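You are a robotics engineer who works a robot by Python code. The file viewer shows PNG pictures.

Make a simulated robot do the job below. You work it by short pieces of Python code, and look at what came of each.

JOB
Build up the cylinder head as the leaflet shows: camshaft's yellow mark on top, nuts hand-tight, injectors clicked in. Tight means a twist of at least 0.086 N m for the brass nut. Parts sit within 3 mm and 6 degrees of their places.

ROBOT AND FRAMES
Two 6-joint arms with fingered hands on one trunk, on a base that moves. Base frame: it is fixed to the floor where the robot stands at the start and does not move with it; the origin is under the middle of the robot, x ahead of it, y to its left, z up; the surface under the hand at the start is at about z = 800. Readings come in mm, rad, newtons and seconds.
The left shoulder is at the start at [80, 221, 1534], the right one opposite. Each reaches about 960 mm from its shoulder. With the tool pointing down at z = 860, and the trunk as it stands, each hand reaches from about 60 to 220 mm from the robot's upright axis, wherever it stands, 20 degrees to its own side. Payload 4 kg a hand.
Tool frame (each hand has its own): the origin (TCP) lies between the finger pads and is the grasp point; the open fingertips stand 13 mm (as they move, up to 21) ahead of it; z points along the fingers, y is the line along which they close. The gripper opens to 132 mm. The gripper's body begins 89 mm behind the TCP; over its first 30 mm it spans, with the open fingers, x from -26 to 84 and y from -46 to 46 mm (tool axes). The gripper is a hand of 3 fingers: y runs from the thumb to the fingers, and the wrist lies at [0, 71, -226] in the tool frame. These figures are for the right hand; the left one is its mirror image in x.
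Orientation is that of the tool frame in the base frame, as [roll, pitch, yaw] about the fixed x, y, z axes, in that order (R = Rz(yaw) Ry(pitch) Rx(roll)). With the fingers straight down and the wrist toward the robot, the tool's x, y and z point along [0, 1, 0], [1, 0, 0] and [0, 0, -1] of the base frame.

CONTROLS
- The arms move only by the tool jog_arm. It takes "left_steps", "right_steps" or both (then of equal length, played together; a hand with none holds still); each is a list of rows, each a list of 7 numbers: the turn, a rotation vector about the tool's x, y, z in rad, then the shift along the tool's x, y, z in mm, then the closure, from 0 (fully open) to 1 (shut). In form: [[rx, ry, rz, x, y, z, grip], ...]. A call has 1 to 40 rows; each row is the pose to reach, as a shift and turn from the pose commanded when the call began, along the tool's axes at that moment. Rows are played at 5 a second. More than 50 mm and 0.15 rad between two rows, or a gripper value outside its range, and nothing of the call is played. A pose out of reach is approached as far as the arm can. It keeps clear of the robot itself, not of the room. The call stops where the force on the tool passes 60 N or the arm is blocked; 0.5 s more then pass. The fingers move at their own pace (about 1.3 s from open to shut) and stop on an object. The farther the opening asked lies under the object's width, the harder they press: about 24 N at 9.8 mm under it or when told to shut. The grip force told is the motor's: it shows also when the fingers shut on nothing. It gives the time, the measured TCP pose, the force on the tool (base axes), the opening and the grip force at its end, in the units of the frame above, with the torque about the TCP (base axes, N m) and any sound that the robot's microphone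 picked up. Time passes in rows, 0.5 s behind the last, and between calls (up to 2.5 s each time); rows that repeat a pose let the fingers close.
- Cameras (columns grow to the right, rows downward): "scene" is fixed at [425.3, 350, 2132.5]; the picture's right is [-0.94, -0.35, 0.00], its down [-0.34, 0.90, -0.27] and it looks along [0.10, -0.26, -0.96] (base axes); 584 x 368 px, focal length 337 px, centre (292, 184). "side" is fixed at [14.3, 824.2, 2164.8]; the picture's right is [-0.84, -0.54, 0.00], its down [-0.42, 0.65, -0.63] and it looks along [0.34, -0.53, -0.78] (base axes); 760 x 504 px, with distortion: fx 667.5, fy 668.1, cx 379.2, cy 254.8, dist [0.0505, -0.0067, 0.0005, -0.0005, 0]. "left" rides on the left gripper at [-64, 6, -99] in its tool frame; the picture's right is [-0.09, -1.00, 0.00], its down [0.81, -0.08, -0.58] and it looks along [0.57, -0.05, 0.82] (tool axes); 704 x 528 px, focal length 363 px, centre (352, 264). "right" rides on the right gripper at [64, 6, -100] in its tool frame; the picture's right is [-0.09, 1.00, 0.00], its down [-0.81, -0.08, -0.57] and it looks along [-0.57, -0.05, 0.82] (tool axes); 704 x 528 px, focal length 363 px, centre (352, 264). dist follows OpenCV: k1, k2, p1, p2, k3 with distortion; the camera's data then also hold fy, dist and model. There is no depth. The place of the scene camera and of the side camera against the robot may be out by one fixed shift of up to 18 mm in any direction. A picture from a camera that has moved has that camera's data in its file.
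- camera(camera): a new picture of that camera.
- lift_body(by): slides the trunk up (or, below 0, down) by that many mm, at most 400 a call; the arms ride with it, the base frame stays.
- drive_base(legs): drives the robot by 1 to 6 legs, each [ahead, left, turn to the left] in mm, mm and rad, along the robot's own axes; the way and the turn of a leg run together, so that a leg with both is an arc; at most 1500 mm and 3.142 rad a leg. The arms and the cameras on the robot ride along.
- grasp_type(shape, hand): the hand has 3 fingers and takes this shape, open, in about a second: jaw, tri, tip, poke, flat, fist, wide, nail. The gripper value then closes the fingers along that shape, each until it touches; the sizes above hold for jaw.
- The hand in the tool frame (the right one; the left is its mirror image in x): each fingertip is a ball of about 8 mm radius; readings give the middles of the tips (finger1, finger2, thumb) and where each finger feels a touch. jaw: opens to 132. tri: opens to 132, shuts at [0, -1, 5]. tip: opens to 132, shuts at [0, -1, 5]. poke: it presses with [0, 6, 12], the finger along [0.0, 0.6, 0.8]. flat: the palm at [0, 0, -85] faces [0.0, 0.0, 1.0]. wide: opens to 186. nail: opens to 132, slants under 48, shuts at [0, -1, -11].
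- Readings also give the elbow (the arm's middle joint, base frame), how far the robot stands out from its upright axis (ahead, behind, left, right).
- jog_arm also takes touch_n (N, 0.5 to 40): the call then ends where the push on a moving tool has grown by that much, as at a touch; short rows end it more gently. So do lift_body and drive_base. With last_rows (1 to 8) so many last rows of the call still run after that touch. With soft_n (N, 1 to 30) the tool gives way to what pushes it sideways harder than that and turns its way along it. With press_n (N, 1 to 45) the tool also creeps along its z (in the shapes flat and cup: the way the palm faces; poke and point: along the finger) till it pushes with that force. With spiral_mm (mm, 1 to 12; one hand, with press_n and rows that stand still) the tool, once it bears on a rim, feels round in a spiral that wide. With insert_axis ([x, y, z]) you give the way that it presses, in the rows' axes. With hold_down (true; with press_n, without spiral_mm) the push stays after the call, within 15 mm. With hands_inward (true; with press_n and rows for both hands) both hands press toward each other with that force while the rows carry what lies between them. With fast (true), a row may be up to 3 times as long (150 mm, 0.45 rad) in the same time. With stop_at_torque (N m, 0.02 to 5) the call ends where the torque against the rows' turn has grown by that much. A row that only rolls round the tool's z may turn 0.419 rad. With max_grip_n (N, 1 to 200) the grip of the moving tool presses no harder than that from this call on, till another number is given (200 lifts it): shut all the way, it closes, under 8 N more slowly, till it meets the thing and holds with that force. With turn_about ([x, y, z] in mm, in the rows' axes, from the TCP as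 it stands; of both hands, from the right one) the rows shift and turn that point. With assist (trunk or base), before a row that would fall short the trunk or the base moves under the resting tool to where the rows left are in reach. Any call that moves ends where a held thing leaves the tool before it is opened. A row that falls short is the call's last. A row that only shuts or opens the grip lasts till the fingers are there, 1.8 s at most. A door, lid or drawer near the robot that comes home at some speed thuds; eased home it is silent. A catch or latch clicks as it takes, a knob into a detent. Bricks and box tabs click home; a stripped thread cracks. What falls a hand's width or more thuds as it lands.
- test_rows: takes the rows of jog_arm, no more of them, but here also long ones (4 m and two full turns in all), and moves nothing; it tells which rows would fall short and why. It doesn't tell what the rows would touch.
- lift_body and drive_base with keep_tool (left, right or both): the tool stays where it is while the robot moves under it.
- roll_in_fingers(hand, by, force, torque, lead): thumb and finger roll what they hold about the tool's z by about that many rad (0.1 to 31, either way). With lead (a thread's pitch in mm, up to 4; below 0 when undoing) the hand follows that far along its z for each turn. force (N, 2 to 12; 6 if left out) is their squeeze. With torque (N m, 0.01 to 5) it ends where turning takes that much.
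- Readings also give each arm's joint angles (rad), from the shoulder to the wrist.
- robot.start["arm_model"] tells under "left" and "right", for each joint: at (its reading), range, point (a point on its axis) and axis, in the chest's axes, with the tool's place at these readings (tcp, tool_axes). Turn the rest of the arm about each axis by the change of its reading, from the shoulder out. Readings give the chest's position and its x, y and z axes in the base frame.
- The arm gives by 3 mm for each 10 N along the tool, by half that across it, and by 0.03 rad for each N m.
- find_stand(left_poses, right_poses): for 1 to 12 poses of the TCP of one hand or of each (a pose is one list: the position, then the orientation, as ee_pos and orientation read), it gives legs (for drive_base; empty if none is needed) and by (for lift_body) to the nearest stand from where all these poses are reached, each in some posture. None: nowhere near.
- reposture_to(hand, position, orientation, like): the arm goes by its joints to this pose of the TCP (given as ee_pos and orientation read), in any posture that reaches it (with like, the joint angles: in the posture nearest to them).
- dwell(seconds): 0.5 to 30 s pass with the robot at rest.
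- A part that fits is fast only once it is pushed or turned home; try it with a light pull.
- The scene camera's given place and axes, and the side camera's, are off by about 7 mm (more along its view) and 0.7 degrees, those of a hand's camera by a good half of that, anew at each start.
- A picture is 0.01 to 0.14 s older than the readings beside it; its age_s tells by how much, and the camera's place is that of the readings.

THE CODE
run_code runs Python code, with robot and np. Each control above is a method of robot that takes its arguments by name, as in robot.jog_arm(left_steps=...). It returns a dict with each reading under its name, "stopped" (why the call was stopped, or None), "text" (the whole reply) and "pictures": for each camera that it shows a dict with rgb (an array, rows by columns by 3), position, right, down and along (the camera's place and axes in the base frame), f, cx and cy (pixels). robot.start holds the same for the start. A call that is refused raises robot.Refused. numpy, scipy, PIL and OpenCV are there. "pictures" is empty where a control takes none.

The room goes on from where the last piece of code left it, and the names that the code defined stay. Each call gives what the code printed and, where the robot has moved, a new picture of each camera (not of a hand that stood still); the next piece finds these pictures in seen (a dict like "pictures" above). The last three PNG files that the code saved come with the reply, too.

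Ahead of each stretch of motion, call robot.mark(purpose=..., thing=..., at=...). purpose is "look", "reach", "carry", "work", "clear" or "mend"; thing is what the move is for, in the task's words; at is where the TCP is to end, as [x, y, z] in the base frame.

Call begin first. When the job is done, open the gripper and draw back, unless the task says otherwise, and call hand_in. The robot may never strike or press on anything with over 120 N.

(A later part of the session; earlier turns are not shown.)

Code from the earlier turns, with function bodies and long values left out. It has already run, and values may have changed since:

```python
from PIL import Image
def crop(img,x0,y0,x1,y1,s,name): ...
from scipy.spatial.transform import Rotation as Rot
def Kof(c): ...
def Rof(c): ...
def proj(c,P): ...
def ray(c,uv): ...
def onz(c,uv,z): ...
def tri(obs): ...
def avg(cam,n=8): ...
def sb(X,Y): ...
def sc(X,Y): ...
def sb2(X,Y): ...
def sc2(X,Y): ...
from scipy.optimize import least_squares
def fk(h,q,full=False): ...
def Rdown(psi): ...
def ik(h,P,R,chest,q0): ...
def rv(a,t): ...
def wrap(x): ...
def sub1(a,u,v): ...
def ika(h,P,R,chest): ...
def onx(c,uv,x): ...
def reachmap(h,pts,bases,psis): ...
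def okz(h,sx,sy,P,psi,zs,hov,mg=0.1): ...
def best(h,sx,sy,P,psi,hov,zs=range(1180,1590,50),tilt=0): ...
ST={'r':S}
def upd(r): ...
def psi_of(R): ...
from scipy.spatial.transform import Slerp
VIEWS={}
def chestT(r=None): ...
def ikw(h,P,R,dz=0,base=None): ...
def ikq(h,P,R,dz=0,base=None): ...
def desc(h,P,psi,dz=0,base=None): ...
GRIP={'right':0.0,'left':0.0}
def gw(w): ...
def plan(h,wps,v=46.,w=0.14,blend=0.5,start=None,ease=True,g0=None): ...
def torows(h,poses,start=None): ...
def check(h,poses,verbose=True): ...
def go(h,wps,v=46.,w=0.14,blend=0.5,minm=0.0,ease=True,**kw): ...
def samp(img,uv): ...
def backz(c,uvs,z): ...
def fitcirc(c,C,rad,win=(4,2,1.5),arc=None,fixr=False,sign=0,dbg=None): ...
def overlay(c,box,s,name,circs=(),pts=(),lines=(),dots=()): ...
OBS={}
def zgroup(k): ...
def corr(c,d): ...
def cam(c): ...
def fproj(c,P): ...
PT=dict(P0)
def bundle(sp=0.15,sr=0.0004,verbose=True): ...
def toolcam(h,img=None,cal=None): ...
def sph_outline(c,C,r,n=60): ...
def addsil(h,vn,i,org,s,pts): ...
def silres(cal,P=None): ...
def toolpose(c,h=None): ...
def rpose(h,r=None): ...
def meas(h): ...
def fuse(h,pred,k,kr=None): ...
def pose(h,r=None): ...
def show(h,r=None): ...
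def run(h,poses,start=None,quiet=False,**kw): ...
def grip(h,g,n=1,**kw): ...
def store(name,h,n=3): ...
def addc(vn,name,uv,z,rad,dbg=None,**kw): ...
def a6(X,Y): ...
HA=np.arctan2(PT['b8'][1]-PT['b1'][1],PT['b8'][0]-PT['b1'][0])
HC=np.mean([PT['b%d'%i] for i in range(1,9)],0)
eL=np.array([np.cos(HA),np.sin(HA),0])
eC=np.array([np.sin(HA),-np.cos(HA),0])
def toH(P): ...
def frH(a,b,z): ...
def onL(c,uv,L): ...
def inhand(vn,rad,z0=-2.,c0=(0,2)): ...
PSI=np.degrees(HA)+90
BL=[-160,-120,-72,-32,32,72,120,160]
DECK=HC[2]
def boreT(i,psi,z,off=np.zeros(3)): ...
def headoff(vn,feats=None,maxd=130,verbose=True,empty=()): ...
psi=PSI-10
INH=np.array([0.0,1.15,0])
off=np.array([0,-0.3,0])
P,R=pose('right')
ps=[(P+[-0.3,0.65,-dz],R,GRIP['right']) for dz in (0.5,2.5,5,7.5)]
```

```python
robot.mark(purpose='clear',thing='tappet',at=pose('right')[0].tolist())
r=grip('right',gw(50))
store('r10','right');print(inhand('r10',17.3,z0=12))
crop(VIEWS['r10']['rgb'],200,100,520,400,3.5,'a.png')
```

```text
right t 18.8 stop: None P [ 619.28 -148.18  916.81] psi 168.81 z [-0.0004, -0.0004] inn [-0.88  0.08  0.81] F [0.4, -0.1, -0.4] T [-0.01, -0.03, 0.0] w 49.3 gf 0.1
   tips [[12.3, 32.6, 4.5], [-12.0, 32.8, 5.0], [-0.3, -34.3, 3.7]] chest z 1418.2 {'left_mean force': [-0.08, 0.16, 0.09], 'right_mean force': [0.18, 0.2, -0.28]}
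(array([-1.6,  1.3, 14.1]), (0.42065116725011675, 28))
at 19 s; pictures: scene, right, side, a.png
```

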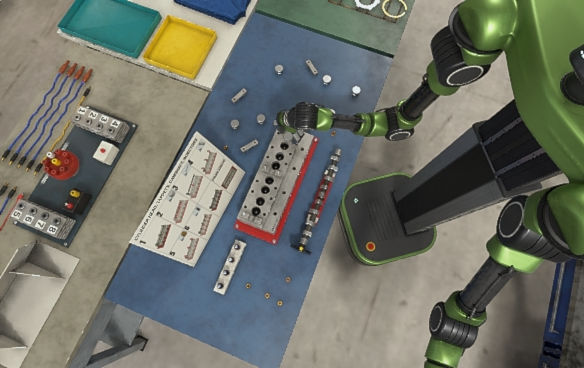

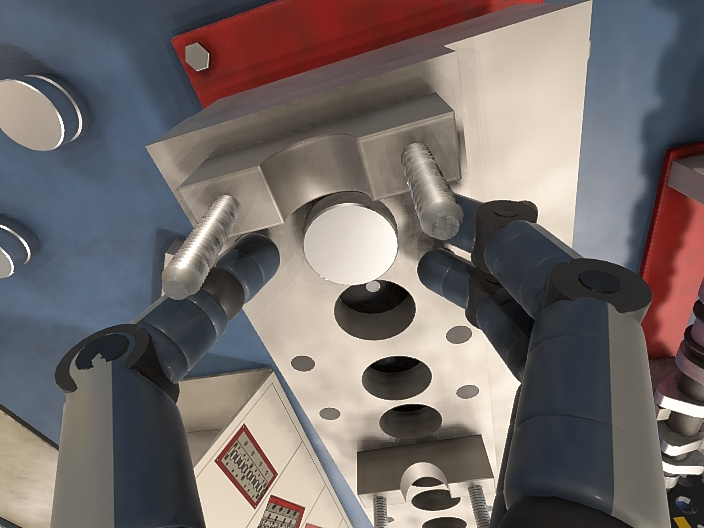

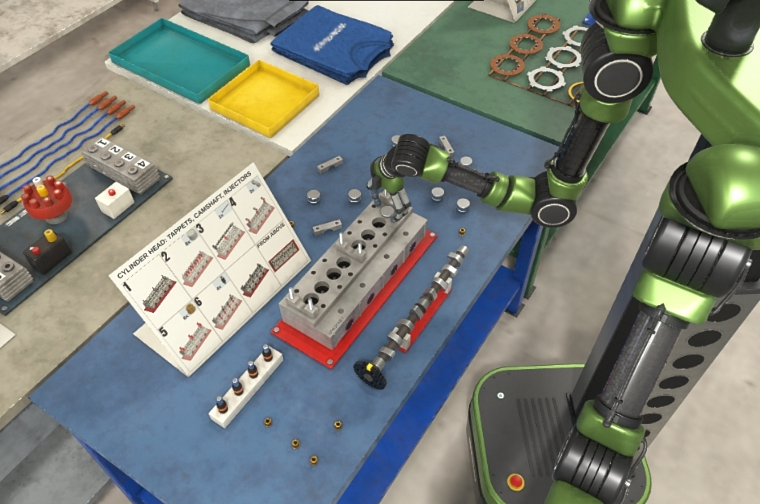

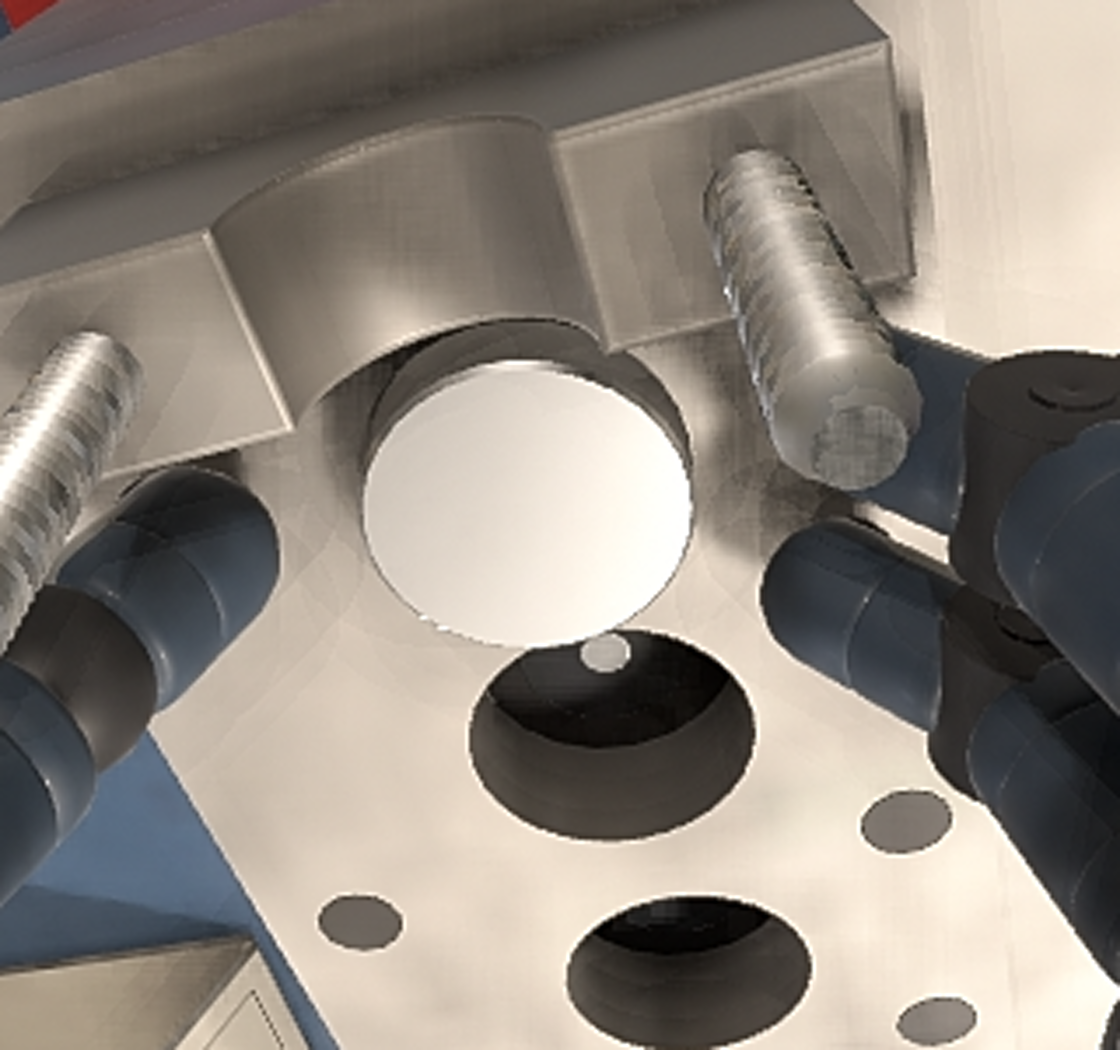

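```python
print({k:toH(PT[k]) for k in PT if k[0]=='h' and k[1].isdigit()})
HM={}
for j,l in enumerate(BL): HM['b%d'%(j+1)]=((0,l,0),17.78)
for j,l in enumerate((-160,-96.5,-52,52,96,160)):
    HM['h%da'%(j+1)]=((38,l,0),5.88);HM['h%db'%(j+1)]=((-38,l,0),5.88)
for j,l in enumerate((-140,-52,52,140)): HM['i%d'%(j+1)]=((-68,l,-18),7.2)
def headfit(vn,empty=(),maxd=190,verbose=False,rec=False,skip=()):
    c=cam(vn);P=VIEWS[vn]['pose'][0];X=[];U=[];N=[]
    for k,(hc,rad) in HM.items():
        if (k[0]=='b' and int(k[1])-1 not in empty) or k in skip: continue
        C=frH(*hc)
        if np.linalg.norm((C-P)[:2])>maxd: continue
        uv=proj(c,C)[0]
        if not(12<uv[0]<692 and 12<uv[1]<516) or (C-c['position'])@c['along']<0: continue
        f=fitcirc(c,C,rad,win=(4,1.5,1),sign=1)
        if f is None or abs(f[1]-rad)>0.35 or f[2]>0.22 or f[3]<34: continue
        X.append(C);U.append(proj(c,f[0])[0]);N.append(k)
    if len(N)<2: return None
    X=np.array(X);U=np.array(U)
    def f(x):
        Y=P+(X-P)@rv([0,0,1],x[3]).T+x[:3]
        return np.r_[((fproj(c,Y)-U)/0.35).ravel(),x[:3]/1.5,x[3]/0.003]
    s=least_squares(f,np.zeros(4),loss='cauchy',f_scale=1.5)
    e=s.fun[:-4].reshape(-1,2)*0.35
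    if rec:
        for k,u,ee in zip(N,U,e):
            if np.abs(ee).max()<1.2: OBS.setdefault(k,{})[vn]=u
    print('   headfit',s.x[:3],'yaw %.2f deg'%np.degrees(s.x[3]),N,'rms %.2f'%np.sqrt((e**2).mean()), e.tolist() if verbose else '')
    return s.x[:3]
for vn in ('r6','r7','r9','r10'): headfit(vn,empty=range(0 if vn=='r6' else 1,8),rec=vn in('r7','r10'),maxd=220)
for vn,L in (('r7',[('tG',(50,105)),('tH',(8,240))]),):
    for n,uv in L: addc(vn,n,uv,827.6,17.3)
nm=bundle(sp=0.55,sr=0.0014)
print({k:toH(PT[k]) for k in HM});print({k:PT[k] for k in PT if zgroup(k)=='tap'})
c=cam('r10')
for z in (6,8,10):
    f=fitcirc(c,frH(0,-160,z),17.2,arc=(0,180));print(z,toH(f[0]),f[1:])
```

```text
{'h1a': array([  42.07, -160.1 ,   -0.  ]), 'h1b': array([ -33.95, -160.07,   -0.  ]), 'h3a': array([ 42.01, -52.09,  -0.  ]), 'h3b': array([-33.93, -51.95,  -0.  ]), 'h6a': array([ 42.11, 159.81,  -0.  ]), 'h6b': array([-34.02, 159.93,  -0.  ]), 'h2a': array([ 42.19, -96.67,  -0.  ]), 'h2b': array([-33.6 , -96.74,  -0.  ]), 'h4a': array([42.  , 51.78, -0.  ]), 'h4b': array([-33.5 ,  51.77,  -0.  ]), 'h5a': array([42.34, 95.72, -0.  ]), 'h5b': array([-33.83,  95.62,  -0.  ])}
   headfit [ 0.01 -0.16  0.3 ] yaw -0.01 deg ['b1', 'b3', 'b4', 'h3a', 'h3b', 'i1', 'i3'] rms 2.21 
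   headfit [ 0.11  0.03 -0.98] yaw 0.05 deg ['b2', 'b3', 'b4', 'h2a', 'h3a', 'i1'] rms 2.75 
   headfit [-0.01 -0.15 -0.61] yaw 0.07 deg ['b2', 'b3', 'b4', 'h2a', 'h3a', 'h3b', 'i1'] rms 3.37 
   headfit [ 0.22  0.3  -0.76] yaw 0.06 deg ['b2', 'b3', 'b4', 'h2a', 'h3a', 'h3b', 'i1'] rms 3.41 
r7 tG [ 769.33 -219.17  827.6 ] r 17.30 res 0.09 n 72
r7 tH [ 864.41 -167.04  827.6 ] r 26.41 res 0.27 n 17
right [ 1.14 -2.89 -5.64] [0.002, -0.0018, 0.0005] sd [0.41 0.34 0.53]
left [ 0.  0. -0.] [0.0, 0.0, 0.0] sd [3. 3. 3.]
side [-4.16  6.64  3.43] [-0.0, 0.0022, 0.0121] sd [3.81 4.18 5.19]
scene [ 0.49  6.07 -2.47] [-0.0027, 0.0058, -0.0017] sd [4.48 4.44 4.09]
r1 n 4 rms 0.05 worst tA 0.09 (array([0.16, 0.23, 0.12]), [-0.0004, 0.0002, 0.0003])
r10 n 4 rms 0.06 worst i1 0.11 (array([ 0.11,  0.02, -0.38]), [-0.0002, 0.0001, -0.0001])
r2 n 7 rms 0.15 worst tH 0.35 (array([-0.05, -0.12,  0.58]), [0.0012, -0.0008, 0.0008])
r3 n 5 rms 0.17 worst tH 0.33 (array([-0.03, -0.38, -0.17]), [0.0006, -0.0003, 0.0001])
r4 n 1 rms 0.02 worst tB 0.03 (array([0.  , 0.27, 0.  ]), [-0.0002, 0.0, -0.0])
r6 n 23 rms 0.18 worst tG 0.79 (array([ 0.51, -0.11,  0.48]), [-0.0015, -0.0005, 0.0008])
r7 n 6 rms 3.94 worst tH 10.18 (array([-0.23,  0.48, -0.33]), [0.0002, 0.0018, -0.0015])
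scene n 54 rms 0.20 worst inj3 0.62 
side n 58 rms 0.17 worst cap2b 0.65 
{'bolt': (815.7, 2.6), 'bore': (902.8, 0.8), 'cap': (819.9, 0.9), 'ih': (884.9, 0.9), 'inj': (876.8, 2.3), 'lfBL': (817.9, 4.1), 'lfBR': (805.2, 4.4), 'lfTL': (1065.9, 3.2), 'lfTR': (1060.3, 3.6), 'nut': (811.1, 2.8), 'stud': (963.0, 0.8), 'tap': (826.9, 0.8)} cost 175.73549139956543
{'b1': array([   0.02, -159.65,   -1.04]), 'b2': array([  -0.02, -119.63,   -1.04]), 'b3': array([ -0.14, -71.47,  -1.04]), 'b4': array([ -0.2 , -31.43,  -1.04]), 'b5': array([ 0.13, 32.33, -1.04]), 'b6': array([ 0.15, 72.47, -1.04]), 'b7': array([  0.04, 120.24,  -1.04]), 'b8': array([  0.17, 160.16,  -1.04]), 'h1a': array([  42.14, -159.74,   -1.04]), 'h1b': array([ -34.05, -159.67,   -1.04]), 'h2a': array([ 42.23, -96.38,  -1.04]), 'h2b': array([-33.57, -96.37,  -1.04]), 'h3a': array([ 42.09, -51.63,  -1.04]), 'h3b': array([-33.95, -51.43,  -1.04]), 'h4a': array([42.06, 52.12, -1.04]), 'h4b': array([-33.44,  52.18,  -1.04]), 'h5a': array([42.41, 96.06, -1.04]), 'h5b': array([-33.76,  96.03,  -1.04]), 'h6a': array([ 42.24, 160.09,  -1.04]), 'h6b': array([-33.9 , 160.28,  -1.04]), 'i1': array([ -68.1 , -139.66,  -18.86]), 'i2': array([-67.76, -51.72, -18.86]), 'i3': array([-67.93,  52.48, -18.86]), 'i4': array([-67.9 , 140.22, -18.86])}
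{'tA': array([ 786.48, -473.4 ,  826.89]), 'tB': array([ 694.7 , -437.68,  826.89]), 'tC': array([ 570.3 , -499.25,  826.89]), 'tD': array([ 431.97, -492.32,  826.89]), 'tE': array([ 578.46, -347.34,  826.89]), 'tF': array([ 499.37, -347.24,  826.89]), 'tG': array([ 770.24, -219.11,  826.89]), 'tH': array([ 864.57, -158.55,  826.89])}
6 [   0.14 -158.61    6.  ] (np.float64(16.90157489953562), 0.13864704642677958, 58)
8 [  -0.21 -159.85    8.  ] (np.float64(16.598218008148997), 0.1486444264329299, 59)
10 [  -0.56 -161.08   10.  ] (np.float64(16.302325818874074), 0.1308010789780254, 58)
at 19 s; pictures: none, as the robot has not moved
```

```python
del OBS['tH']['r7']
for j,l in enumerate((-160,-96.7,-52,52,96,160)):
    HM['h%da'%(j+1)]=((42.1,l,0),5.88);HM['h%db'%(j+1)]=((-33.9,l,0),5.88)
for vn in ('r7','r10'): headfit(vn,empty=range(1,8),rec=True,maxd=220)
nm=bundle(sp=0.55,sr=0.0014)
def sethead():
    global HA,HC,eL,eC,PSI,DECK
    HA=np.arctan2(PT['b8'][1]-PT['b1'][1],PT['b8'][0]-PT['b1'][0]);HC=np.mean([PT['b%d'%i] for i in range(1,9)],0)
    eL=np.array([np.cos(HA),np.sin(HA),0]);eC=np.array([np.sin(HA),-np.cos(HA),0]);PSI=np.degrees(HA)+90;DECK=HC[2];print(HC,PSI)
sethead()
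for vn in ('r6','r7','r9','r10'):
    o=headfit(vn,empty=range(0 if vn=='r6' else 1,8),maxd=220);P,R=VIEWS[vn]['pose'];print(vn,'b1 in tool',R.T@(frH(0,-160,0)+o-P))
TZ=PT['tE'][2]
def toTappet(name,psi,zc=992):
    P,R=pose('right');Rt=Rdown(psi);T=PT[name]-Rt@[0.3,1.5,0];T[2]=TZ-2.8
    robot.mark(purpose='clear',thing='tappet',at=[P[0],P[1],zc])
    d=T-P;d[2]=0;L=np.linalg.norm(d);u=d/L
    # leave the head at height, then sink toward the tappet
    s=0
    while s<L-30:
        q=toH(P+u*s)
        if q[1]<-245 or q[0]>105: break
        s+=5
    fr=s/L;Rm=Slerp([0,1],Rot.from_matrix([R,Rt]))(fr).as_matrix()
    A=P+u*s;A[2]=zc
    wps=[(np.r_[P[:2],zc],R,gw(54)),(A,Rm,gw(56)),(T+[0,0,62],Rt,gw(56)),(T,Rt,gw(54))]
    ps=plan('right',wps,blend=0.45)
    robot.mark(purpose='reach',thing='tappet',at=T.tolist())
    return ps,T
ps,T=toTappet('tE',140);check('right',ps)
for p,r_,g in ps: print(p,toH(p),'%.0f'%psi_of(r_))
```

```text
headfit [ 0.04  0.41 -0.87] yaw 0.18 deg ['b2', 'b3', 'b4', 'h1a', 'h2a', 'h3a', 'h3b', 'i1'] rms 0.28 
   headfit [-0.2   0.38 -0.88] yaw 0.01 deg ['b2', 'b3', 'b4', 'h2a', 'h2b', 'h3a', 'h3b', 'h4b', 'i1'] rms 1.05 
right [ 1.31 -3.22 -5.84] [-0.0001, -0.003, 0.0003] sd [0.39 0.32 0.53]
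left [-0. -0.  0.] [0.0, 0.0, -0.0] sd [3. 3. 3.]
side [-3.44  5.47  0.87] [-0.0007, 0.0018, 0.0116] sd [3.75 4.   5.07]
scene [ 0.21  4.81 -4.56] [-0.0037, 0.0061, -0.0023] sd [4.42 4.32 4.  ]
r1 n 4 rms 0.05 worst tA 0.09 (array([0.21, 0.2 , 0.03]), [-0.0003, 0.0004, 0.0002])
r10 n 8 rms 0.06 worst b3 0.09 (array([ 0.01,  0.03, -0.27]), [-0.0003, -0.0001, 0.0002])
r2 n 7 rms 0.08 worst tH 0.14 (array([ 0.01, -0.31,  0.43]), [0.0013, -0.0005, 0.0004])
r3 n 5 rms 0.09 worst cap2a 0.19 (array([-0.04, -0.4 , -0.04]), [0.0006, -0.0, -0.0005])
r4 n 1 rms 0.03 worst tB 0.04 (array([-0.06,  0.42,  0.01]), [-0.0003, -0.0, -0.0])
r6 n 23 rms 0.06 worst i1 0.16 (array([ 0.29, -0.06,  0.47]), [-0.0009, 0.0007, -0.0002])
r7 n 9 rms 0.05 worst h2a 0.10 (array([ 0.01,  0.31, -0.48]), [-0.0001, -0.0003, 0.0003])
scene n 54 rms 0.20 worst b1 0.65 
side n 58 rms 0.17 worst cap2b 0.63 
{'bolt': (816.1, 2.6), 'bore': (903.1, 0.8), 'cap': (820.3, 0.9), 'ih': (885.2, 0.8), 'inj': (877.2, 2.3), 'lfBL': (818.2, 4.1), 'lfBR': (805.5, 4.4), 'lfTL': (1066.3, 3.2), 'lfTR': (1060.7, 3.6), 'nut': (811.5, 2.8), 'stud': (963.3, 0.8), 'tap': (827.2, 0.8)} cost 40.87990654217727
[622.21  11.97 903.13] 178.84020282646594
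   headfit [-0.07 -0.28  0.26] yaw -0.01 deg ['b1', 'b3', 'b4', 'h1a', 'h1b', 'h3a', 'h3b', 'h4a', 'i1', 'i3'] rms 0.07 
r6 b1 in tool [ 6.75 -1.89 77.44]
   headfit [-0.03 -0.19  0.07] yaw 0.02 deg ['b2', 'b3', 'b4', 'b5', 'h1a', 'h2a', 'h3a', 'h3b', 'i1'] rms 0.27 
r7 b1 in tool [-0.05  1.62 27.93]
   headfit [-0.2  -0.27 -0.21] yaw 0.07 deg ['b2', 'b3', 'b4', 'h1a', 'h2a', 'h2b', 'h3a', 'h3b', 'i1'] rms 0.34 
r9 b1 in tool [ 0.19  0.61 13.76]
   headfit [-0.09 -0.24  0.16] yaw 0.02 deg ['b2', 'b3', 'b4', 'h2a', 'h2b', 'h3a', 'h3b'] rms 0.36 
r10 b1 in tool [ 0.12  0.38 13.52]
10 rows; min margin 0.37 j3 at row 3; elbow min 1042; max joint step 0.11
[ 619.27 -148.24  942.26] [   0.3  -160.23   39.13] 169
[ 618.29 -153.24  979.66] [  -0.58 -165.26   76.53] 168
[ 612.39 -183.2   991.61] [  -5.88 -195.33   88.48] 164
[ 604.43 -223.62  989.58] [ -13.01 -235.9    86.45] 158
[ 597.63 -258.15  970.94] [ -19.11 -270.56   67.81] 153
[ 591.57 -288.92  942.49] [ -24.55 -301.45   39.37] 149
[ 585.58 -319.37  913.54] [ -29.93 -332.01   10.41] 144
[ 580.88 -343.23  881.65] [ -34.14 -355.96  -21.47] 141
[ 579.89 -348.24  841.38] [ -35.03 -360.99  -61.75] 140
[ 579.87 -348.32  824.41] [ -35.04 -361.07  -78.72] 140
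at 19 s; pictures: none, as the robot has not moved
```

```python
r=run('right',ps)
def tapcheck(name,vn):
    store(vn,'right');c=cam(vn);P,R=pose('right');C=PT[name].copy();C[2]=TZ
    f=fitcirc(c,C,17.3,win=(8,3,1.5));t=R.T@(f[0]-P);print('   tappet in tool',t,f[1:]);return t
t=tapcheck('tE','r11')
```

```text
right t 21.3 stop: None P [ 580.38 -349.39  825.58] psi 140.22 z [0.0002, -0.0031] inn [ 0.73 -1.53  1.67] F [0.1, -0.2, 0.6] T [-0.02, 0.0, -0.01] w 54.5 gf 0.1
   tips [[11.7, 35.8, 5.0], [-12.5, 35.2, 4.8], [0.2, -36.1, 4.5]] chest z 1418.2 {}
   tappet in tool [ 0.48  2.69 -1.64] (np.float64(17.21701178021184), 0.18207165651780693, 62)
at 21 s; pictures: scene, right, side
```

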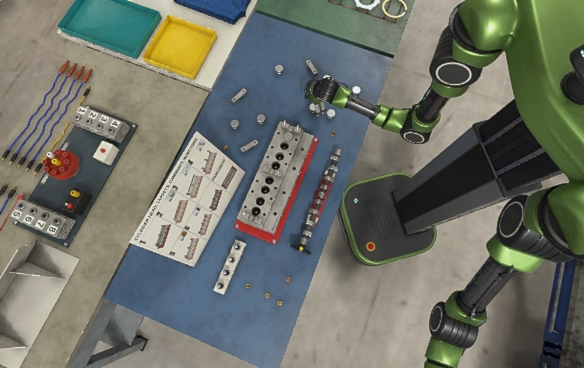

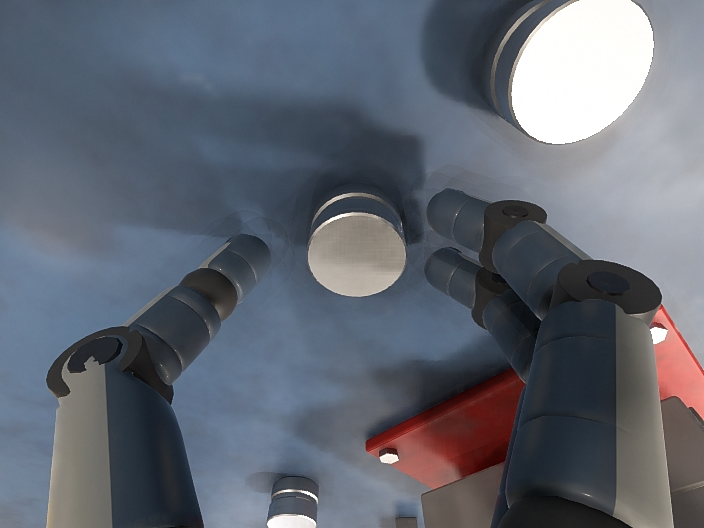

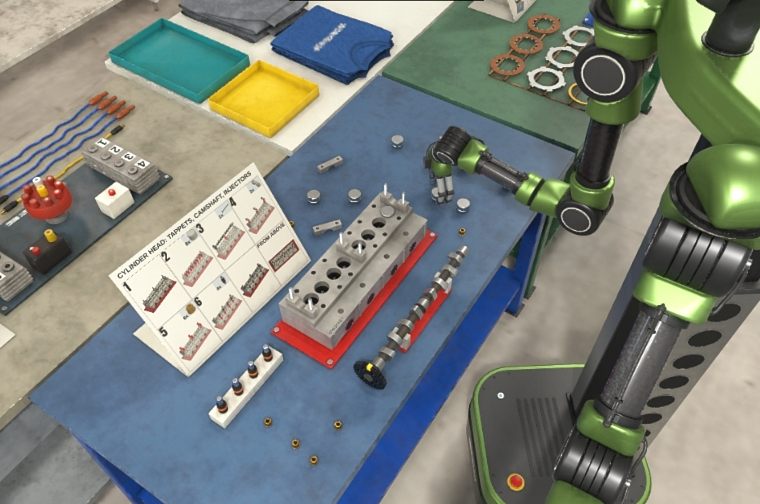

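```python
addc('r11','tF',(582,70),TZ,17.3);PT['tF']=onz(cam('r11'),OBS['tF']['r11'],TZ)
INH=np.array([0.4,0.9,0])
def carryTappet(i,psi,zc=1000):
    P,R=pose('right');Rb=Rdown(psi);B=boreT(i,psi,28)
    robot.mark(purpose='carry',thing='tappet',at=boreT(i,psi,14).tolist())
    d=P-B;d[2]=0;L=np.linalg.norm(d);u=d/L
    s=0
    while s<L-30:
        q=toH(B+u*s)
        if q[1]<-250 or q[0]>105: break
        s+=5
    Rm=Slerp([0,1],Rot.from_matrix([Rb,R]))(s/L).as_matrix()
    A=B+u*s;A[2]=zc
    ps=plan('right',[(P+[0,0,65],R,None),(A,Rm,None),(np.r_[B[:2],zc+3],Rb,None),(B,Rb,None)],blend=0.45)
    return ps
def closeTappet(t):
    P,R=pose('right');robot.mark(purpose='reach',thing='tappet',at=P.tolist())
    e=np.array([t[0]-0.3,t[1]-1.6,0])
    if np.linalg.norm(e)>2.2: run('right',[(P+R@e,R,GRIP['right']),(P+R@e,R,gw(15))],max_grip_n=18)
    else: grip('right',gw(15),max_grip_n=18)
    w=ST['r']['right_grip_width'];assert 26<w<33 and len(ST['r'].get('right_touch',[]))==3,w
def aimTappet(i,psi,vn):
    store(vn,'right');o=headfit(vn,empty=range(i+1,8));ih,q=inhand(vn,17.3);P,R=pose('right')
    h=np.array([0.4,ih[1]-0.2,0]);T=frH(0,BL[i],0)+o-R@h
    print('   inhand',ih,q,'shift needed',(T-P)[:2]);return T
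closeTappet(t)
psi=PSI-3
ps=carryTappet(1,psi);assert check('right',ps)>0.05
r=run('right',ps)
T=aimTappet(1,psi,'r12')
```

```text
r11 tF [ 499.29 -347.26  827.21] r 16.76 res 0.14 n 63
right t 22.5 stop: None P [ 580.3  -349.44  825.54] psi 140.24 z [0.0002, -0.0032] inn [-0.54 -0.33 -0.22] F [-0.1, -0.6, -0.5] T [0.02, 0.01, 0.01] w 29.8 gf 18.5
   tips [[11.5, 22.2, 5.3], [-12.3, 22.2, 3.8], [-0.2, -21.4, 2.4]] chest z 1418.2 {'left_mean force': [0.14, -0.02, 0.02], 'right_mean force': [-0.2, 0.01, 0.34], 'right_touch': [[8.7, 17.5, 4.7], [-8.0, 17.4, 4.2], [1.3, -15.2, 3.2]]}
11 rows; min margin 0.34 j6 at row 7; elbow min 1042; max joint step 0.11
right t 25.2 stop: None P [ 622.16 -106.77  930.37] psi 175.55 z [-0.0028, 0.0023] inn [ 2.07  1.29 -1.08] F [-0.6, 0.5, -0.8] T [0.0, 0.0, -0.02] w 29.3 gf 18.1
   tips [[11.5, 22.2, 5.3], [-12.0, 22.0, 4.5], [-0.2, -21.4, 2.4]] chest z 1418.2 {'right_touch': [[9.3, 17.2, 4.6], [-7.3, 16.9, 4.4], [1.3, -15.1, 3.5]]}
   headfit [-0.67 -1.2  -0.64] yaw 0.11 deg ['b3', 'b4', 'h1a', 'h1b', 'h3a', 'h3b', 'i1', 'i3'] rms 0.11 
   inhand [-1.87  1.72  0.81] (0.25762543963526574, 63) shift needed [-1.5  -2.16]
at 25 s; pictures: scene, right, side
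```

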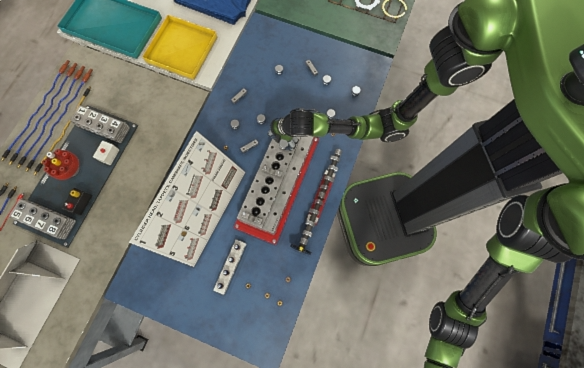

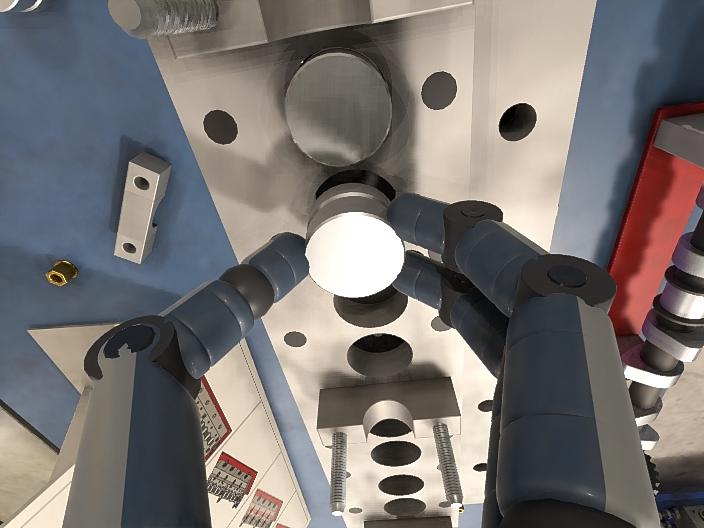

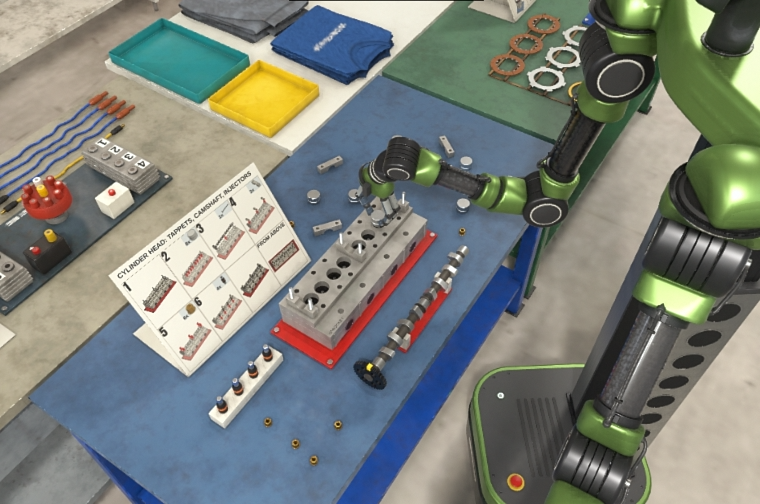

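```python
def insertTappet(T):
    P,R=pose('right')
    ps=[(T+[0,0,z],R,GRIP['right']) for z in (25.5,23,20,16.5,13.5)]
    r=run('right',ps,touch_n=8)
    dz=pose('right')[0][2]-T[2];print('   height over deck %.1f'%dz)
    return r['stopped'] is None and dz<16
ok=insertTappet(T)
store('r13','right');print(inhand('r13',17.3));crop(VIEWS['r13']['rgb'],200,100,520,400,3,'a.png')
```

```text
right t 26.7 stop: None P [ 620.73 -108.95  916.09] psi 175.54 z [-0.003, 0.0028] inn [ 0.38 -0.09  0.59] F [0.7, 2.7, -0.2] T [0.04, -0.01, -0.05] w 29.5 gf 18.0
   tips [[12.1, 20.7, 5.3], [-12.0, 22.0, 4.5], [-0.2, -21.4, 2.4]] chest z 1418.2 {'right_touch': [[9.0, 17.1, 4.8], [-7.9, 17.2, 4.9], [1.2, -15.8, 3.2]]}
   height over deck 13.6
(array([-1.66,  1.39,  0.48]), (0.24299196475303933, 63))
at 27 s; pictures: scene, right, side, a.png
```

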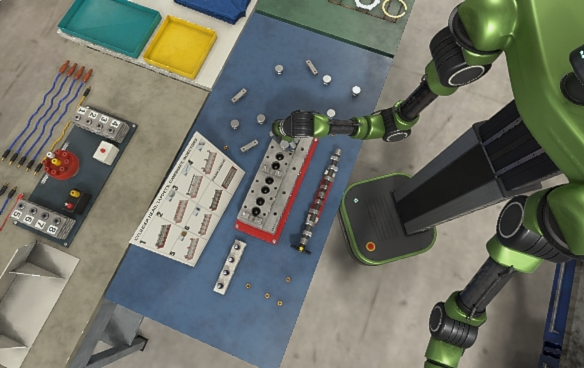

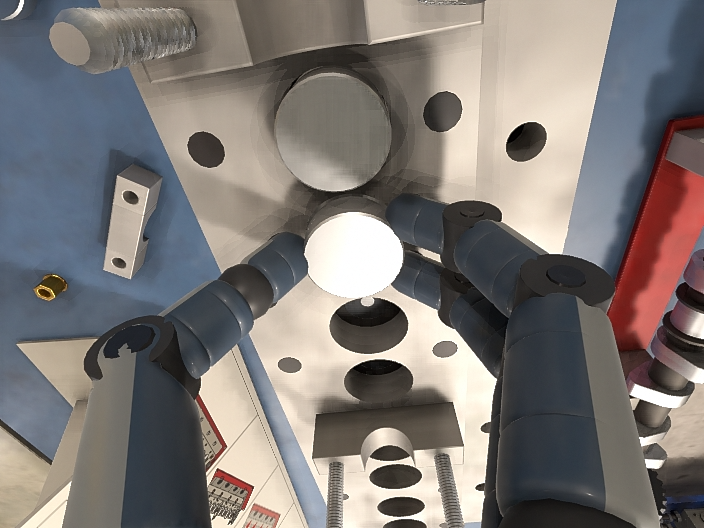

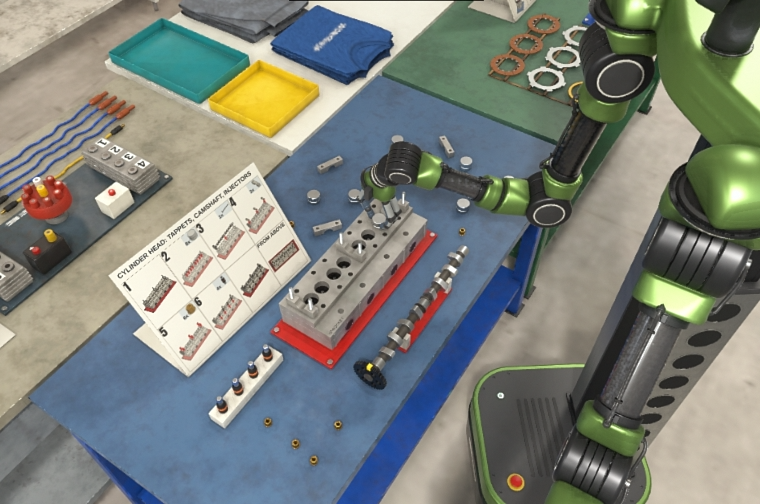

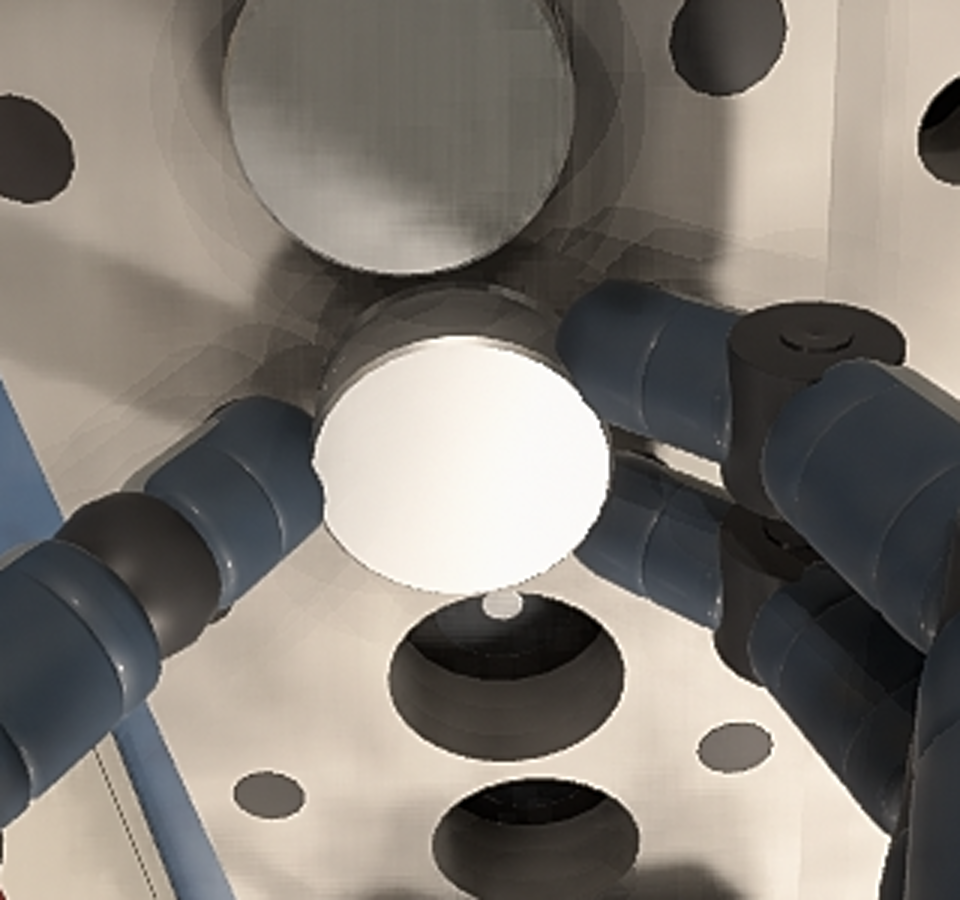

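```python
def aimTappet(i,psi,vn):
    store(vn,'right');o=headfit(vn,empty=range(i+1,8));ih,q=inhand(vn,17.3);P,R=pose('right')
    h=np.array([0.85,ih[1]-0.4,0]);T=frH(0,BL[i],0)+o-R@h
    print('   inhand',ih,q,'shift needed',(T-P)[:2]);return T
def releaseTappet(i,vn):
    robot.mark(purpose='clear',thing='tappet',at=pose('right')[0].tolist())
    grip('right',gw(50));store(vn,'right');c=cam(vn)
    o=headfit(vn,empty=range(i+1,8));f=fitcirc(c,frH(0,BL[i],8)+o,16.7,arc=(0,180),win=(4,2,1.5));q=toH(f[0]-o)
    print('   top if 8 proud: off',q[:2]-[0,BL[i]],f[1:]);return abs(q[1]-BL[i])<1.5
def fetch(name,psi,i,psib,tag):
    ps,T=toTappet(name,psi);ps=[(p-[0,0,0.9*(k>=len(ps)-1)],r_,g) for k,(p,r_,g) in enumerate(ps)]
    assert check('right',ps)>0.03
    run('right',ps);t=tapcheck(name,tag+'a')
    assert abs(t[0])<7 and abs(t[1])<8
    closeTappet(t)
    ps=carryTappet(i,psib);assert check('right',ps)>0.03
    run('right',ps)
    return aimTappet(i,psib,tag+'b')
assert releaseTappet(1,'r14')
T=fetch('tF',138,2,PSI,'r15')
```

```text
right t 27.9 stop: None P [ 620.75 -109.    916.09] psi 175.52 z [-0.0031, 0.003] inn [ 0.15 -0.37  0.  ] F [-0.5, 0.7, 0.1] T [0.02, -0.03, 0.0] w 50.3 gf 0.1
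   tips [[12.1, 33.0, 5.7], [-12.3, 32.7, 5.1], [-0.3, -33.5, 4.1]] chest z 1418.2 {'left_mean force': [0.16, -0.24, -0.12], 'right_mean force': [0.01, 0.91, -0.06]}
   headfit [-0.03  0.74 -0.42] yaw 0.09 deg ['b3', 'b4', 'h1a', 'h1b', 'h2a', 'h3a', 'h3b', 'i1', 'i3'] rms 0.31 
   top if 8 proud: off [0.49 0.22] (np.float64(16.73282821275768), 0.15065196550037635, 60)
11 rows; min margin 0.24 j3 at row 5; elbow min 1042; max joint step 0.12
right t 30.6 stop: None P [ 499.01 -349.57  824.29] psi 138.22 z [0.0048, -0.0005] inn [-2.27 -2.18  1.11] F [-0.3, -0.1, 0.6] T [-0.05, -0.02, 0.0] w 55.2 gf 0.0
   tips [[12.2, 35.3, 5.8], [-12.3, 35.3, 4.7], [0.6, -36.5, 3.6]] chest z 1418.0 {}
   tappet in tool [-1.61  1.22 -2.92] (np.float64(17.280170354886994), 0.2060430390165655, 60)
right t 31.7 stop: None P [ 498.91 -349.64  824.3 ] psi 138.25 z [0.0051, -0.0006] inn [-0.68 -0.51  0.04] F [0.0, 0.2, -0.1] T [-0.02, -0.03, 0.01] w 30.0 gf 18.0
   tips [[11.6, 21.1, 4.6], [-12.0, 23.7, 5.3], [0.4, -20.2, 2.3]] chest z 1418.0 {'left_mean force': [-0.13, -0.23, -0.06], 'right_mean force': [-0.11, 0.18, 0.04], 'right_touch': [[7.9, 16.1, 4.5], [-9.0, 19.3, 5.8], [-1.3, -13.4, 2.8]]}
12 rows; min margin 0.20 j3 at row 4; elbow min 1042; max joint step 0.12
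right t 34.7 stop: None P [625.5  -59.02 929.73] psi 178.76 z [-0.0045, -0.0019] inn [ 3.83  0.89 -2.  ] F [-0.3, -0.8, -1.0] T [0.01, -0.03, 0.0] w 28.6 gf 17.6
   tips [[12.3, 19.2, 5.7], [-12.3, 23.0, 5.2], [-0.2, -21.3, 3.2]] chest z 1418.0 {'right_touch': [[8.0, 14.2, 3.7], [-9.0, 18.0, 4.5], [-0.7, -15.1, 3.0]]}
   headfit [-0.19  1.2  -0.7 ] yaw 0.02 deg ['b6', 'h2a', 'h2b', 'h5a', 'h5b', 'i2', 'i3'] rms 0.46 
   inhand [-0.98  1.68 -0.36] (0.5520365810275893, 45) shift needed [-3.63  1.02]
at 35 s; pictures: scene, right, side
```

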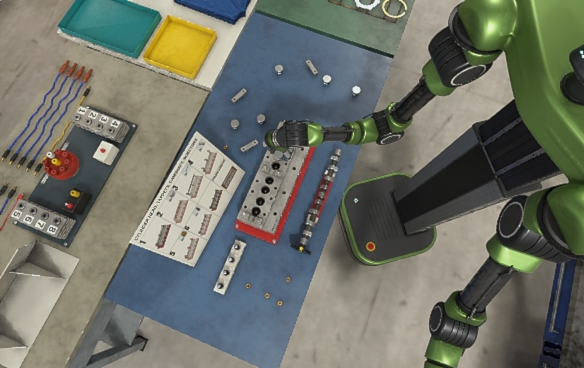

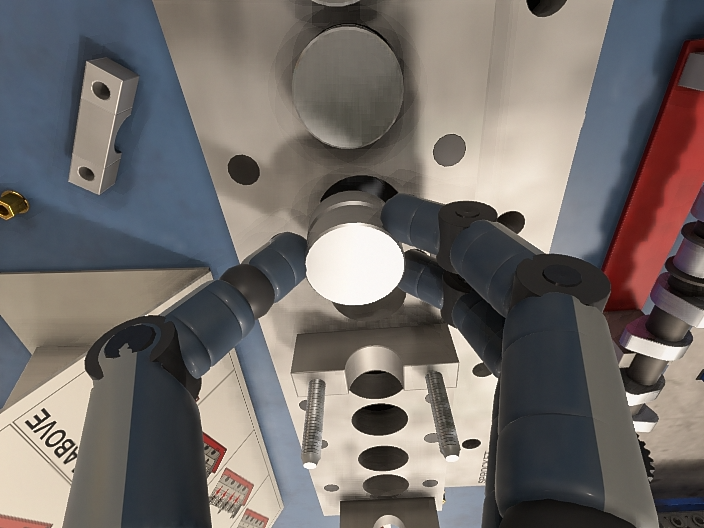

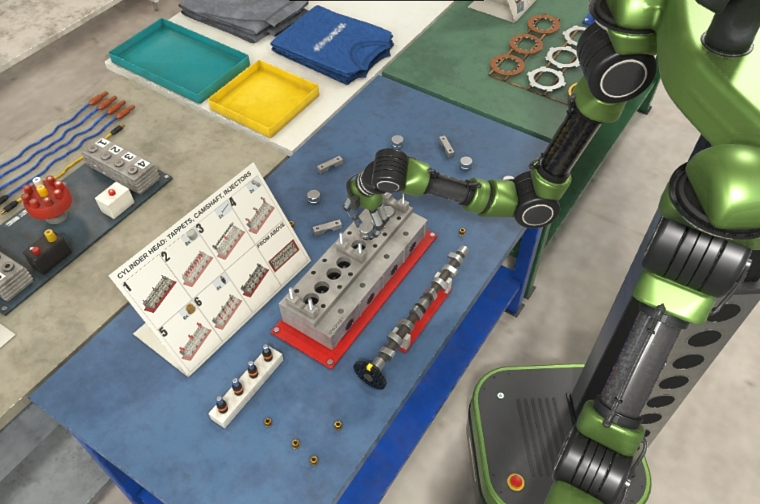

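```python
def circum(t):
    t=np.array(t)[:,:2];A=2*(t[1:]-t[0]);b=(t[1:]**2).sum(1)-(t[0]**2).sum();c=np.linalg.solve(A,b);return c,np.linalg.norm(t[0]-c)
ims=[]
for vn in ('r7','r12','r15b'):
    print(vn,circum(VIEWS[vn]['tips']))
    ims.append(overlay(toolcam('right',VIEWS[vn]['rgb']),(295,170,415,315),4,None))
Image.fromarray(np.hstack(ims)).save('a.png')
overlay(toolcam('right',VIEWS['r15b']['rgb']),(295,170,415,315),8,'b.png');
```

```text
r7 (array([-0.58,  2.05]), np.float64(23.254629152656246))
r12 (array([-0.08,  1.94]), np.float64(23.33752552442378))
r15b (array([-2.99,  1.74]), np.float64(23.208657555049353))
at 35 s; pictures: a.png, b.png
```

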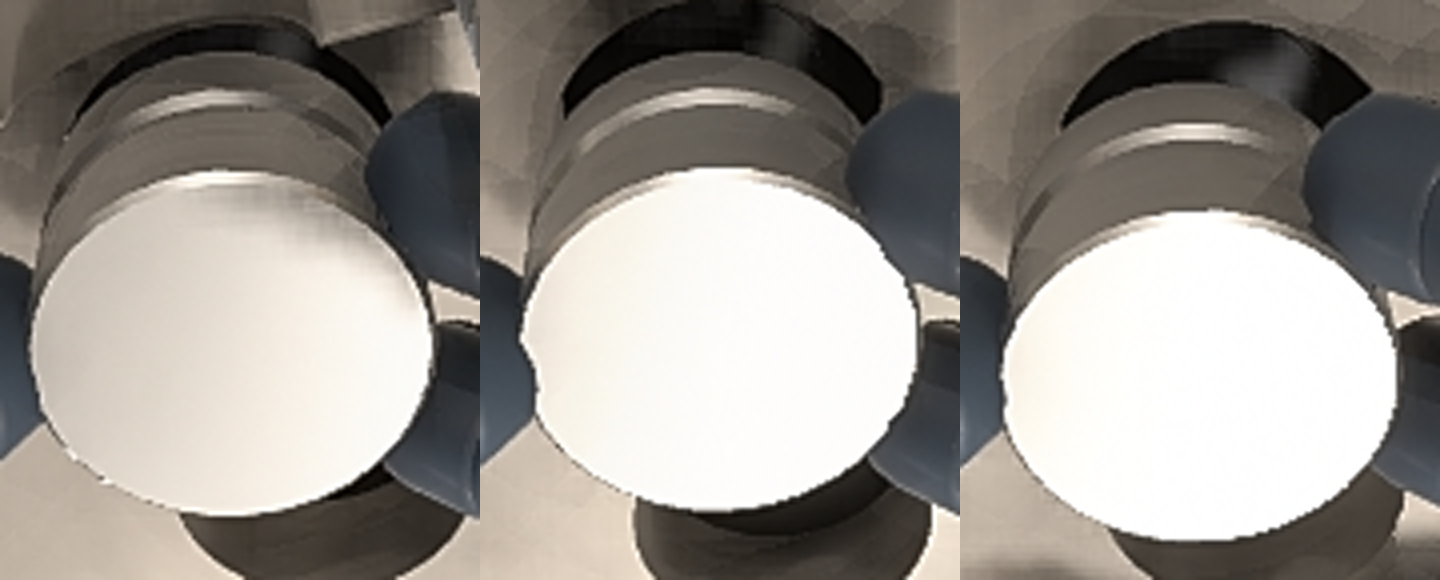

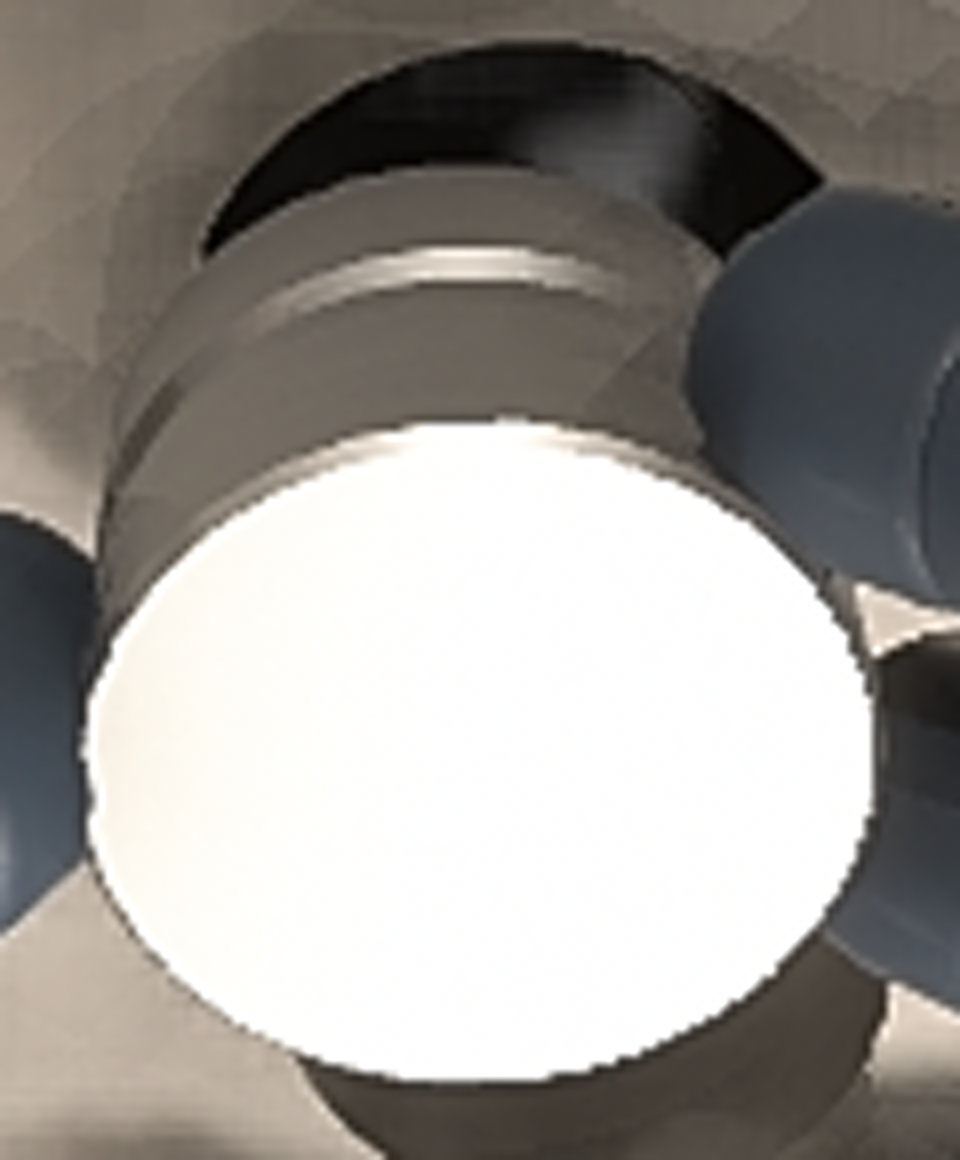

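```python
def inhand2(vn,ztop,dbg=False):
    c=toolcam('right',VIEWS[vn]['rgb']);cc,_=circum(VIEWS[vn]['tips'])
    top=fitcirc(c,[cc[0]+0.5,cc[1]-0.4,ztop],16.75,arc=(115,245),fixr=True,win=(4,2,1.5))
    bot=fitcirc(c,[top[0][0],top[0][1],ztop+23],17.3,arc=(-42,32),fixr=True,win=(3,2,1.5),sign=-1)
    print('   ',vn,'tips',cc,'top',top[0],top[2:],'bottom',bot[0],bot[2:])
    return top[0],bot[0]
for vn,z in (('r6',-2.7),('r7',-2.7),('r12',-1.3),('r15b',-2.9)): inhand2(vn,z)
P,R=pose('right');o=headfit('r15b',empty=range(3,8),verbose=True)
c=cam('r15b');f=fitcirc(c,frH(0,BL[2],0)+o,17.78,arc=(225,315),fixr=True,sign=1);print(f,frH(0,BL[2],0)+o,R.T@(f[0]-P))
c=cam('r12');o12=headfit('r12',empty=range(2,8));f=fitcirc(c,frH(0,BL[1],0)+o12,17.78,arc=(225,315),fixr=True,sign=1);print(f,frH(0,BL[1],0)+o12)
```

```text
Traceback (most recent call last):
  File "code36", line 8, in <module>
    for vn,z in (('r6',-2.7),('r7',-2.7),('r12',-1.3),('r15b',-2.9)): inhand2(vn,z)
                                                                      ~~~~~~~^^^^^^
  File "code36", line 6, in inhand2
    print('   ',vn,'tips',cc,'top',top[0],top[2:],'bottom',bot[0],bot[2:])
                                                           ~~~^^^
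TypeError: 'NoneType' object is not subscriptable
at 35 s; pictures: none, as the robot has not moved
```

```python
def inhand2(vn,ztop,H=22.5,dbg=None):
    c=toolcam('right',VIEWS[vn]['rgb']);cc,_=circum(VIEWS[vn]['tips'])
    top=fitcirc(c,[cc[0]+0.5,cc[1]-0.4,ztop],16.75,arc=(115,245),fixr=True,win=(5,2,1.5),dbg=dbg)
    bot=fitcirc(c,[top[0][0],top[0][1],ztop+H],17.3,arc=(-42,28),fixr=True,win=(5,2,1.5),sign=-1,dbg=dbg)
    print('   ',vn,'tips',cc,'top',top,'bottom',bot)
    return top[0],None if bot is None else bot[0]
ims=[]
for vn,z in (('r7',-2.7),('r12',-1.3),('r15b',-2.9)):
    d=[];inhand2(vn,z,dbg=d);ims.append(overlay(toolcam('right',VIEWS[vn]['rgb']),(295,170,415,315),4,None,d))
Image.fromarray(np.hstack(ims)).save('a.png')
P,R=pose('right');o=headfit('r15b',empty=range(3,8))
c=cam('r15b');f=fitcirc(c,frH(0,BL[2],0)+o,17.78,arc=(225,315),fixr=True,sign=1);print(f,frH(0,BL[2],0)+o,R.T@(f[0]-P))
c=cam('r12');o12=headfit('r12',empty=range(2,8));f=fitcirc(c,frH(0,BL[1],0)+o12,17.78,arc=(225,315),fixr=True,sign=1);print(f,frH(0,BL[1],0)+o12)
```

```text
r7 tips [-0.58  2.05] top (array([-0.14,  1.16, -2.7 ]), 16.75, 0.1685840277388017, 54) bottom (array([ 1.46,  0.92, 19.8 ]), 17.3, 0.12120062113859054, 60)
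    r12 tips [-0.08  1.94] top (array([-0.7,  1.7, -1.3]), 16.75, 0.22224662196276018, 58) bottom (array([ 0.83,  1.34, 21.2 ]), 17.3, 0.10391438271902369, 60)
    r15b tips [-2.99  1.74] top (array([-3.16,  1.38, -2.9 ]), 16.75, 0.24085630104400332, 60) bottom (array([-1.48,  1.05, 19.6 ]), 17.3, 0.12273805011475547, 51)
   headfit [-0.19  1.2  -0.7 ] yaw 0.02 deg ['b6', 'h2a', 'h2b', 'h5a', 'h5b', 'i2', 'i3'] rms 0.46 
(array([620.66, -59.48, 902.43]), 17.78, 0.11786987017490722, 60) [620.57 -58.82 902.43] [ 0.51  4.71 27.32]
   headfit [-0.67 -1.2  -0.64] yaw 0.11 deg ['b3', 'b4', 'h1a', 'h1b', 'h3a', 'h3b', 'i1', 'i3'] rms 0.11 
(array([ 619.14, -109.26,  902.49]), 17.78, 0.12032729159301364, 60) [ 619.11 -109.21  902.49]
at 35 s; pictures: a.png
```

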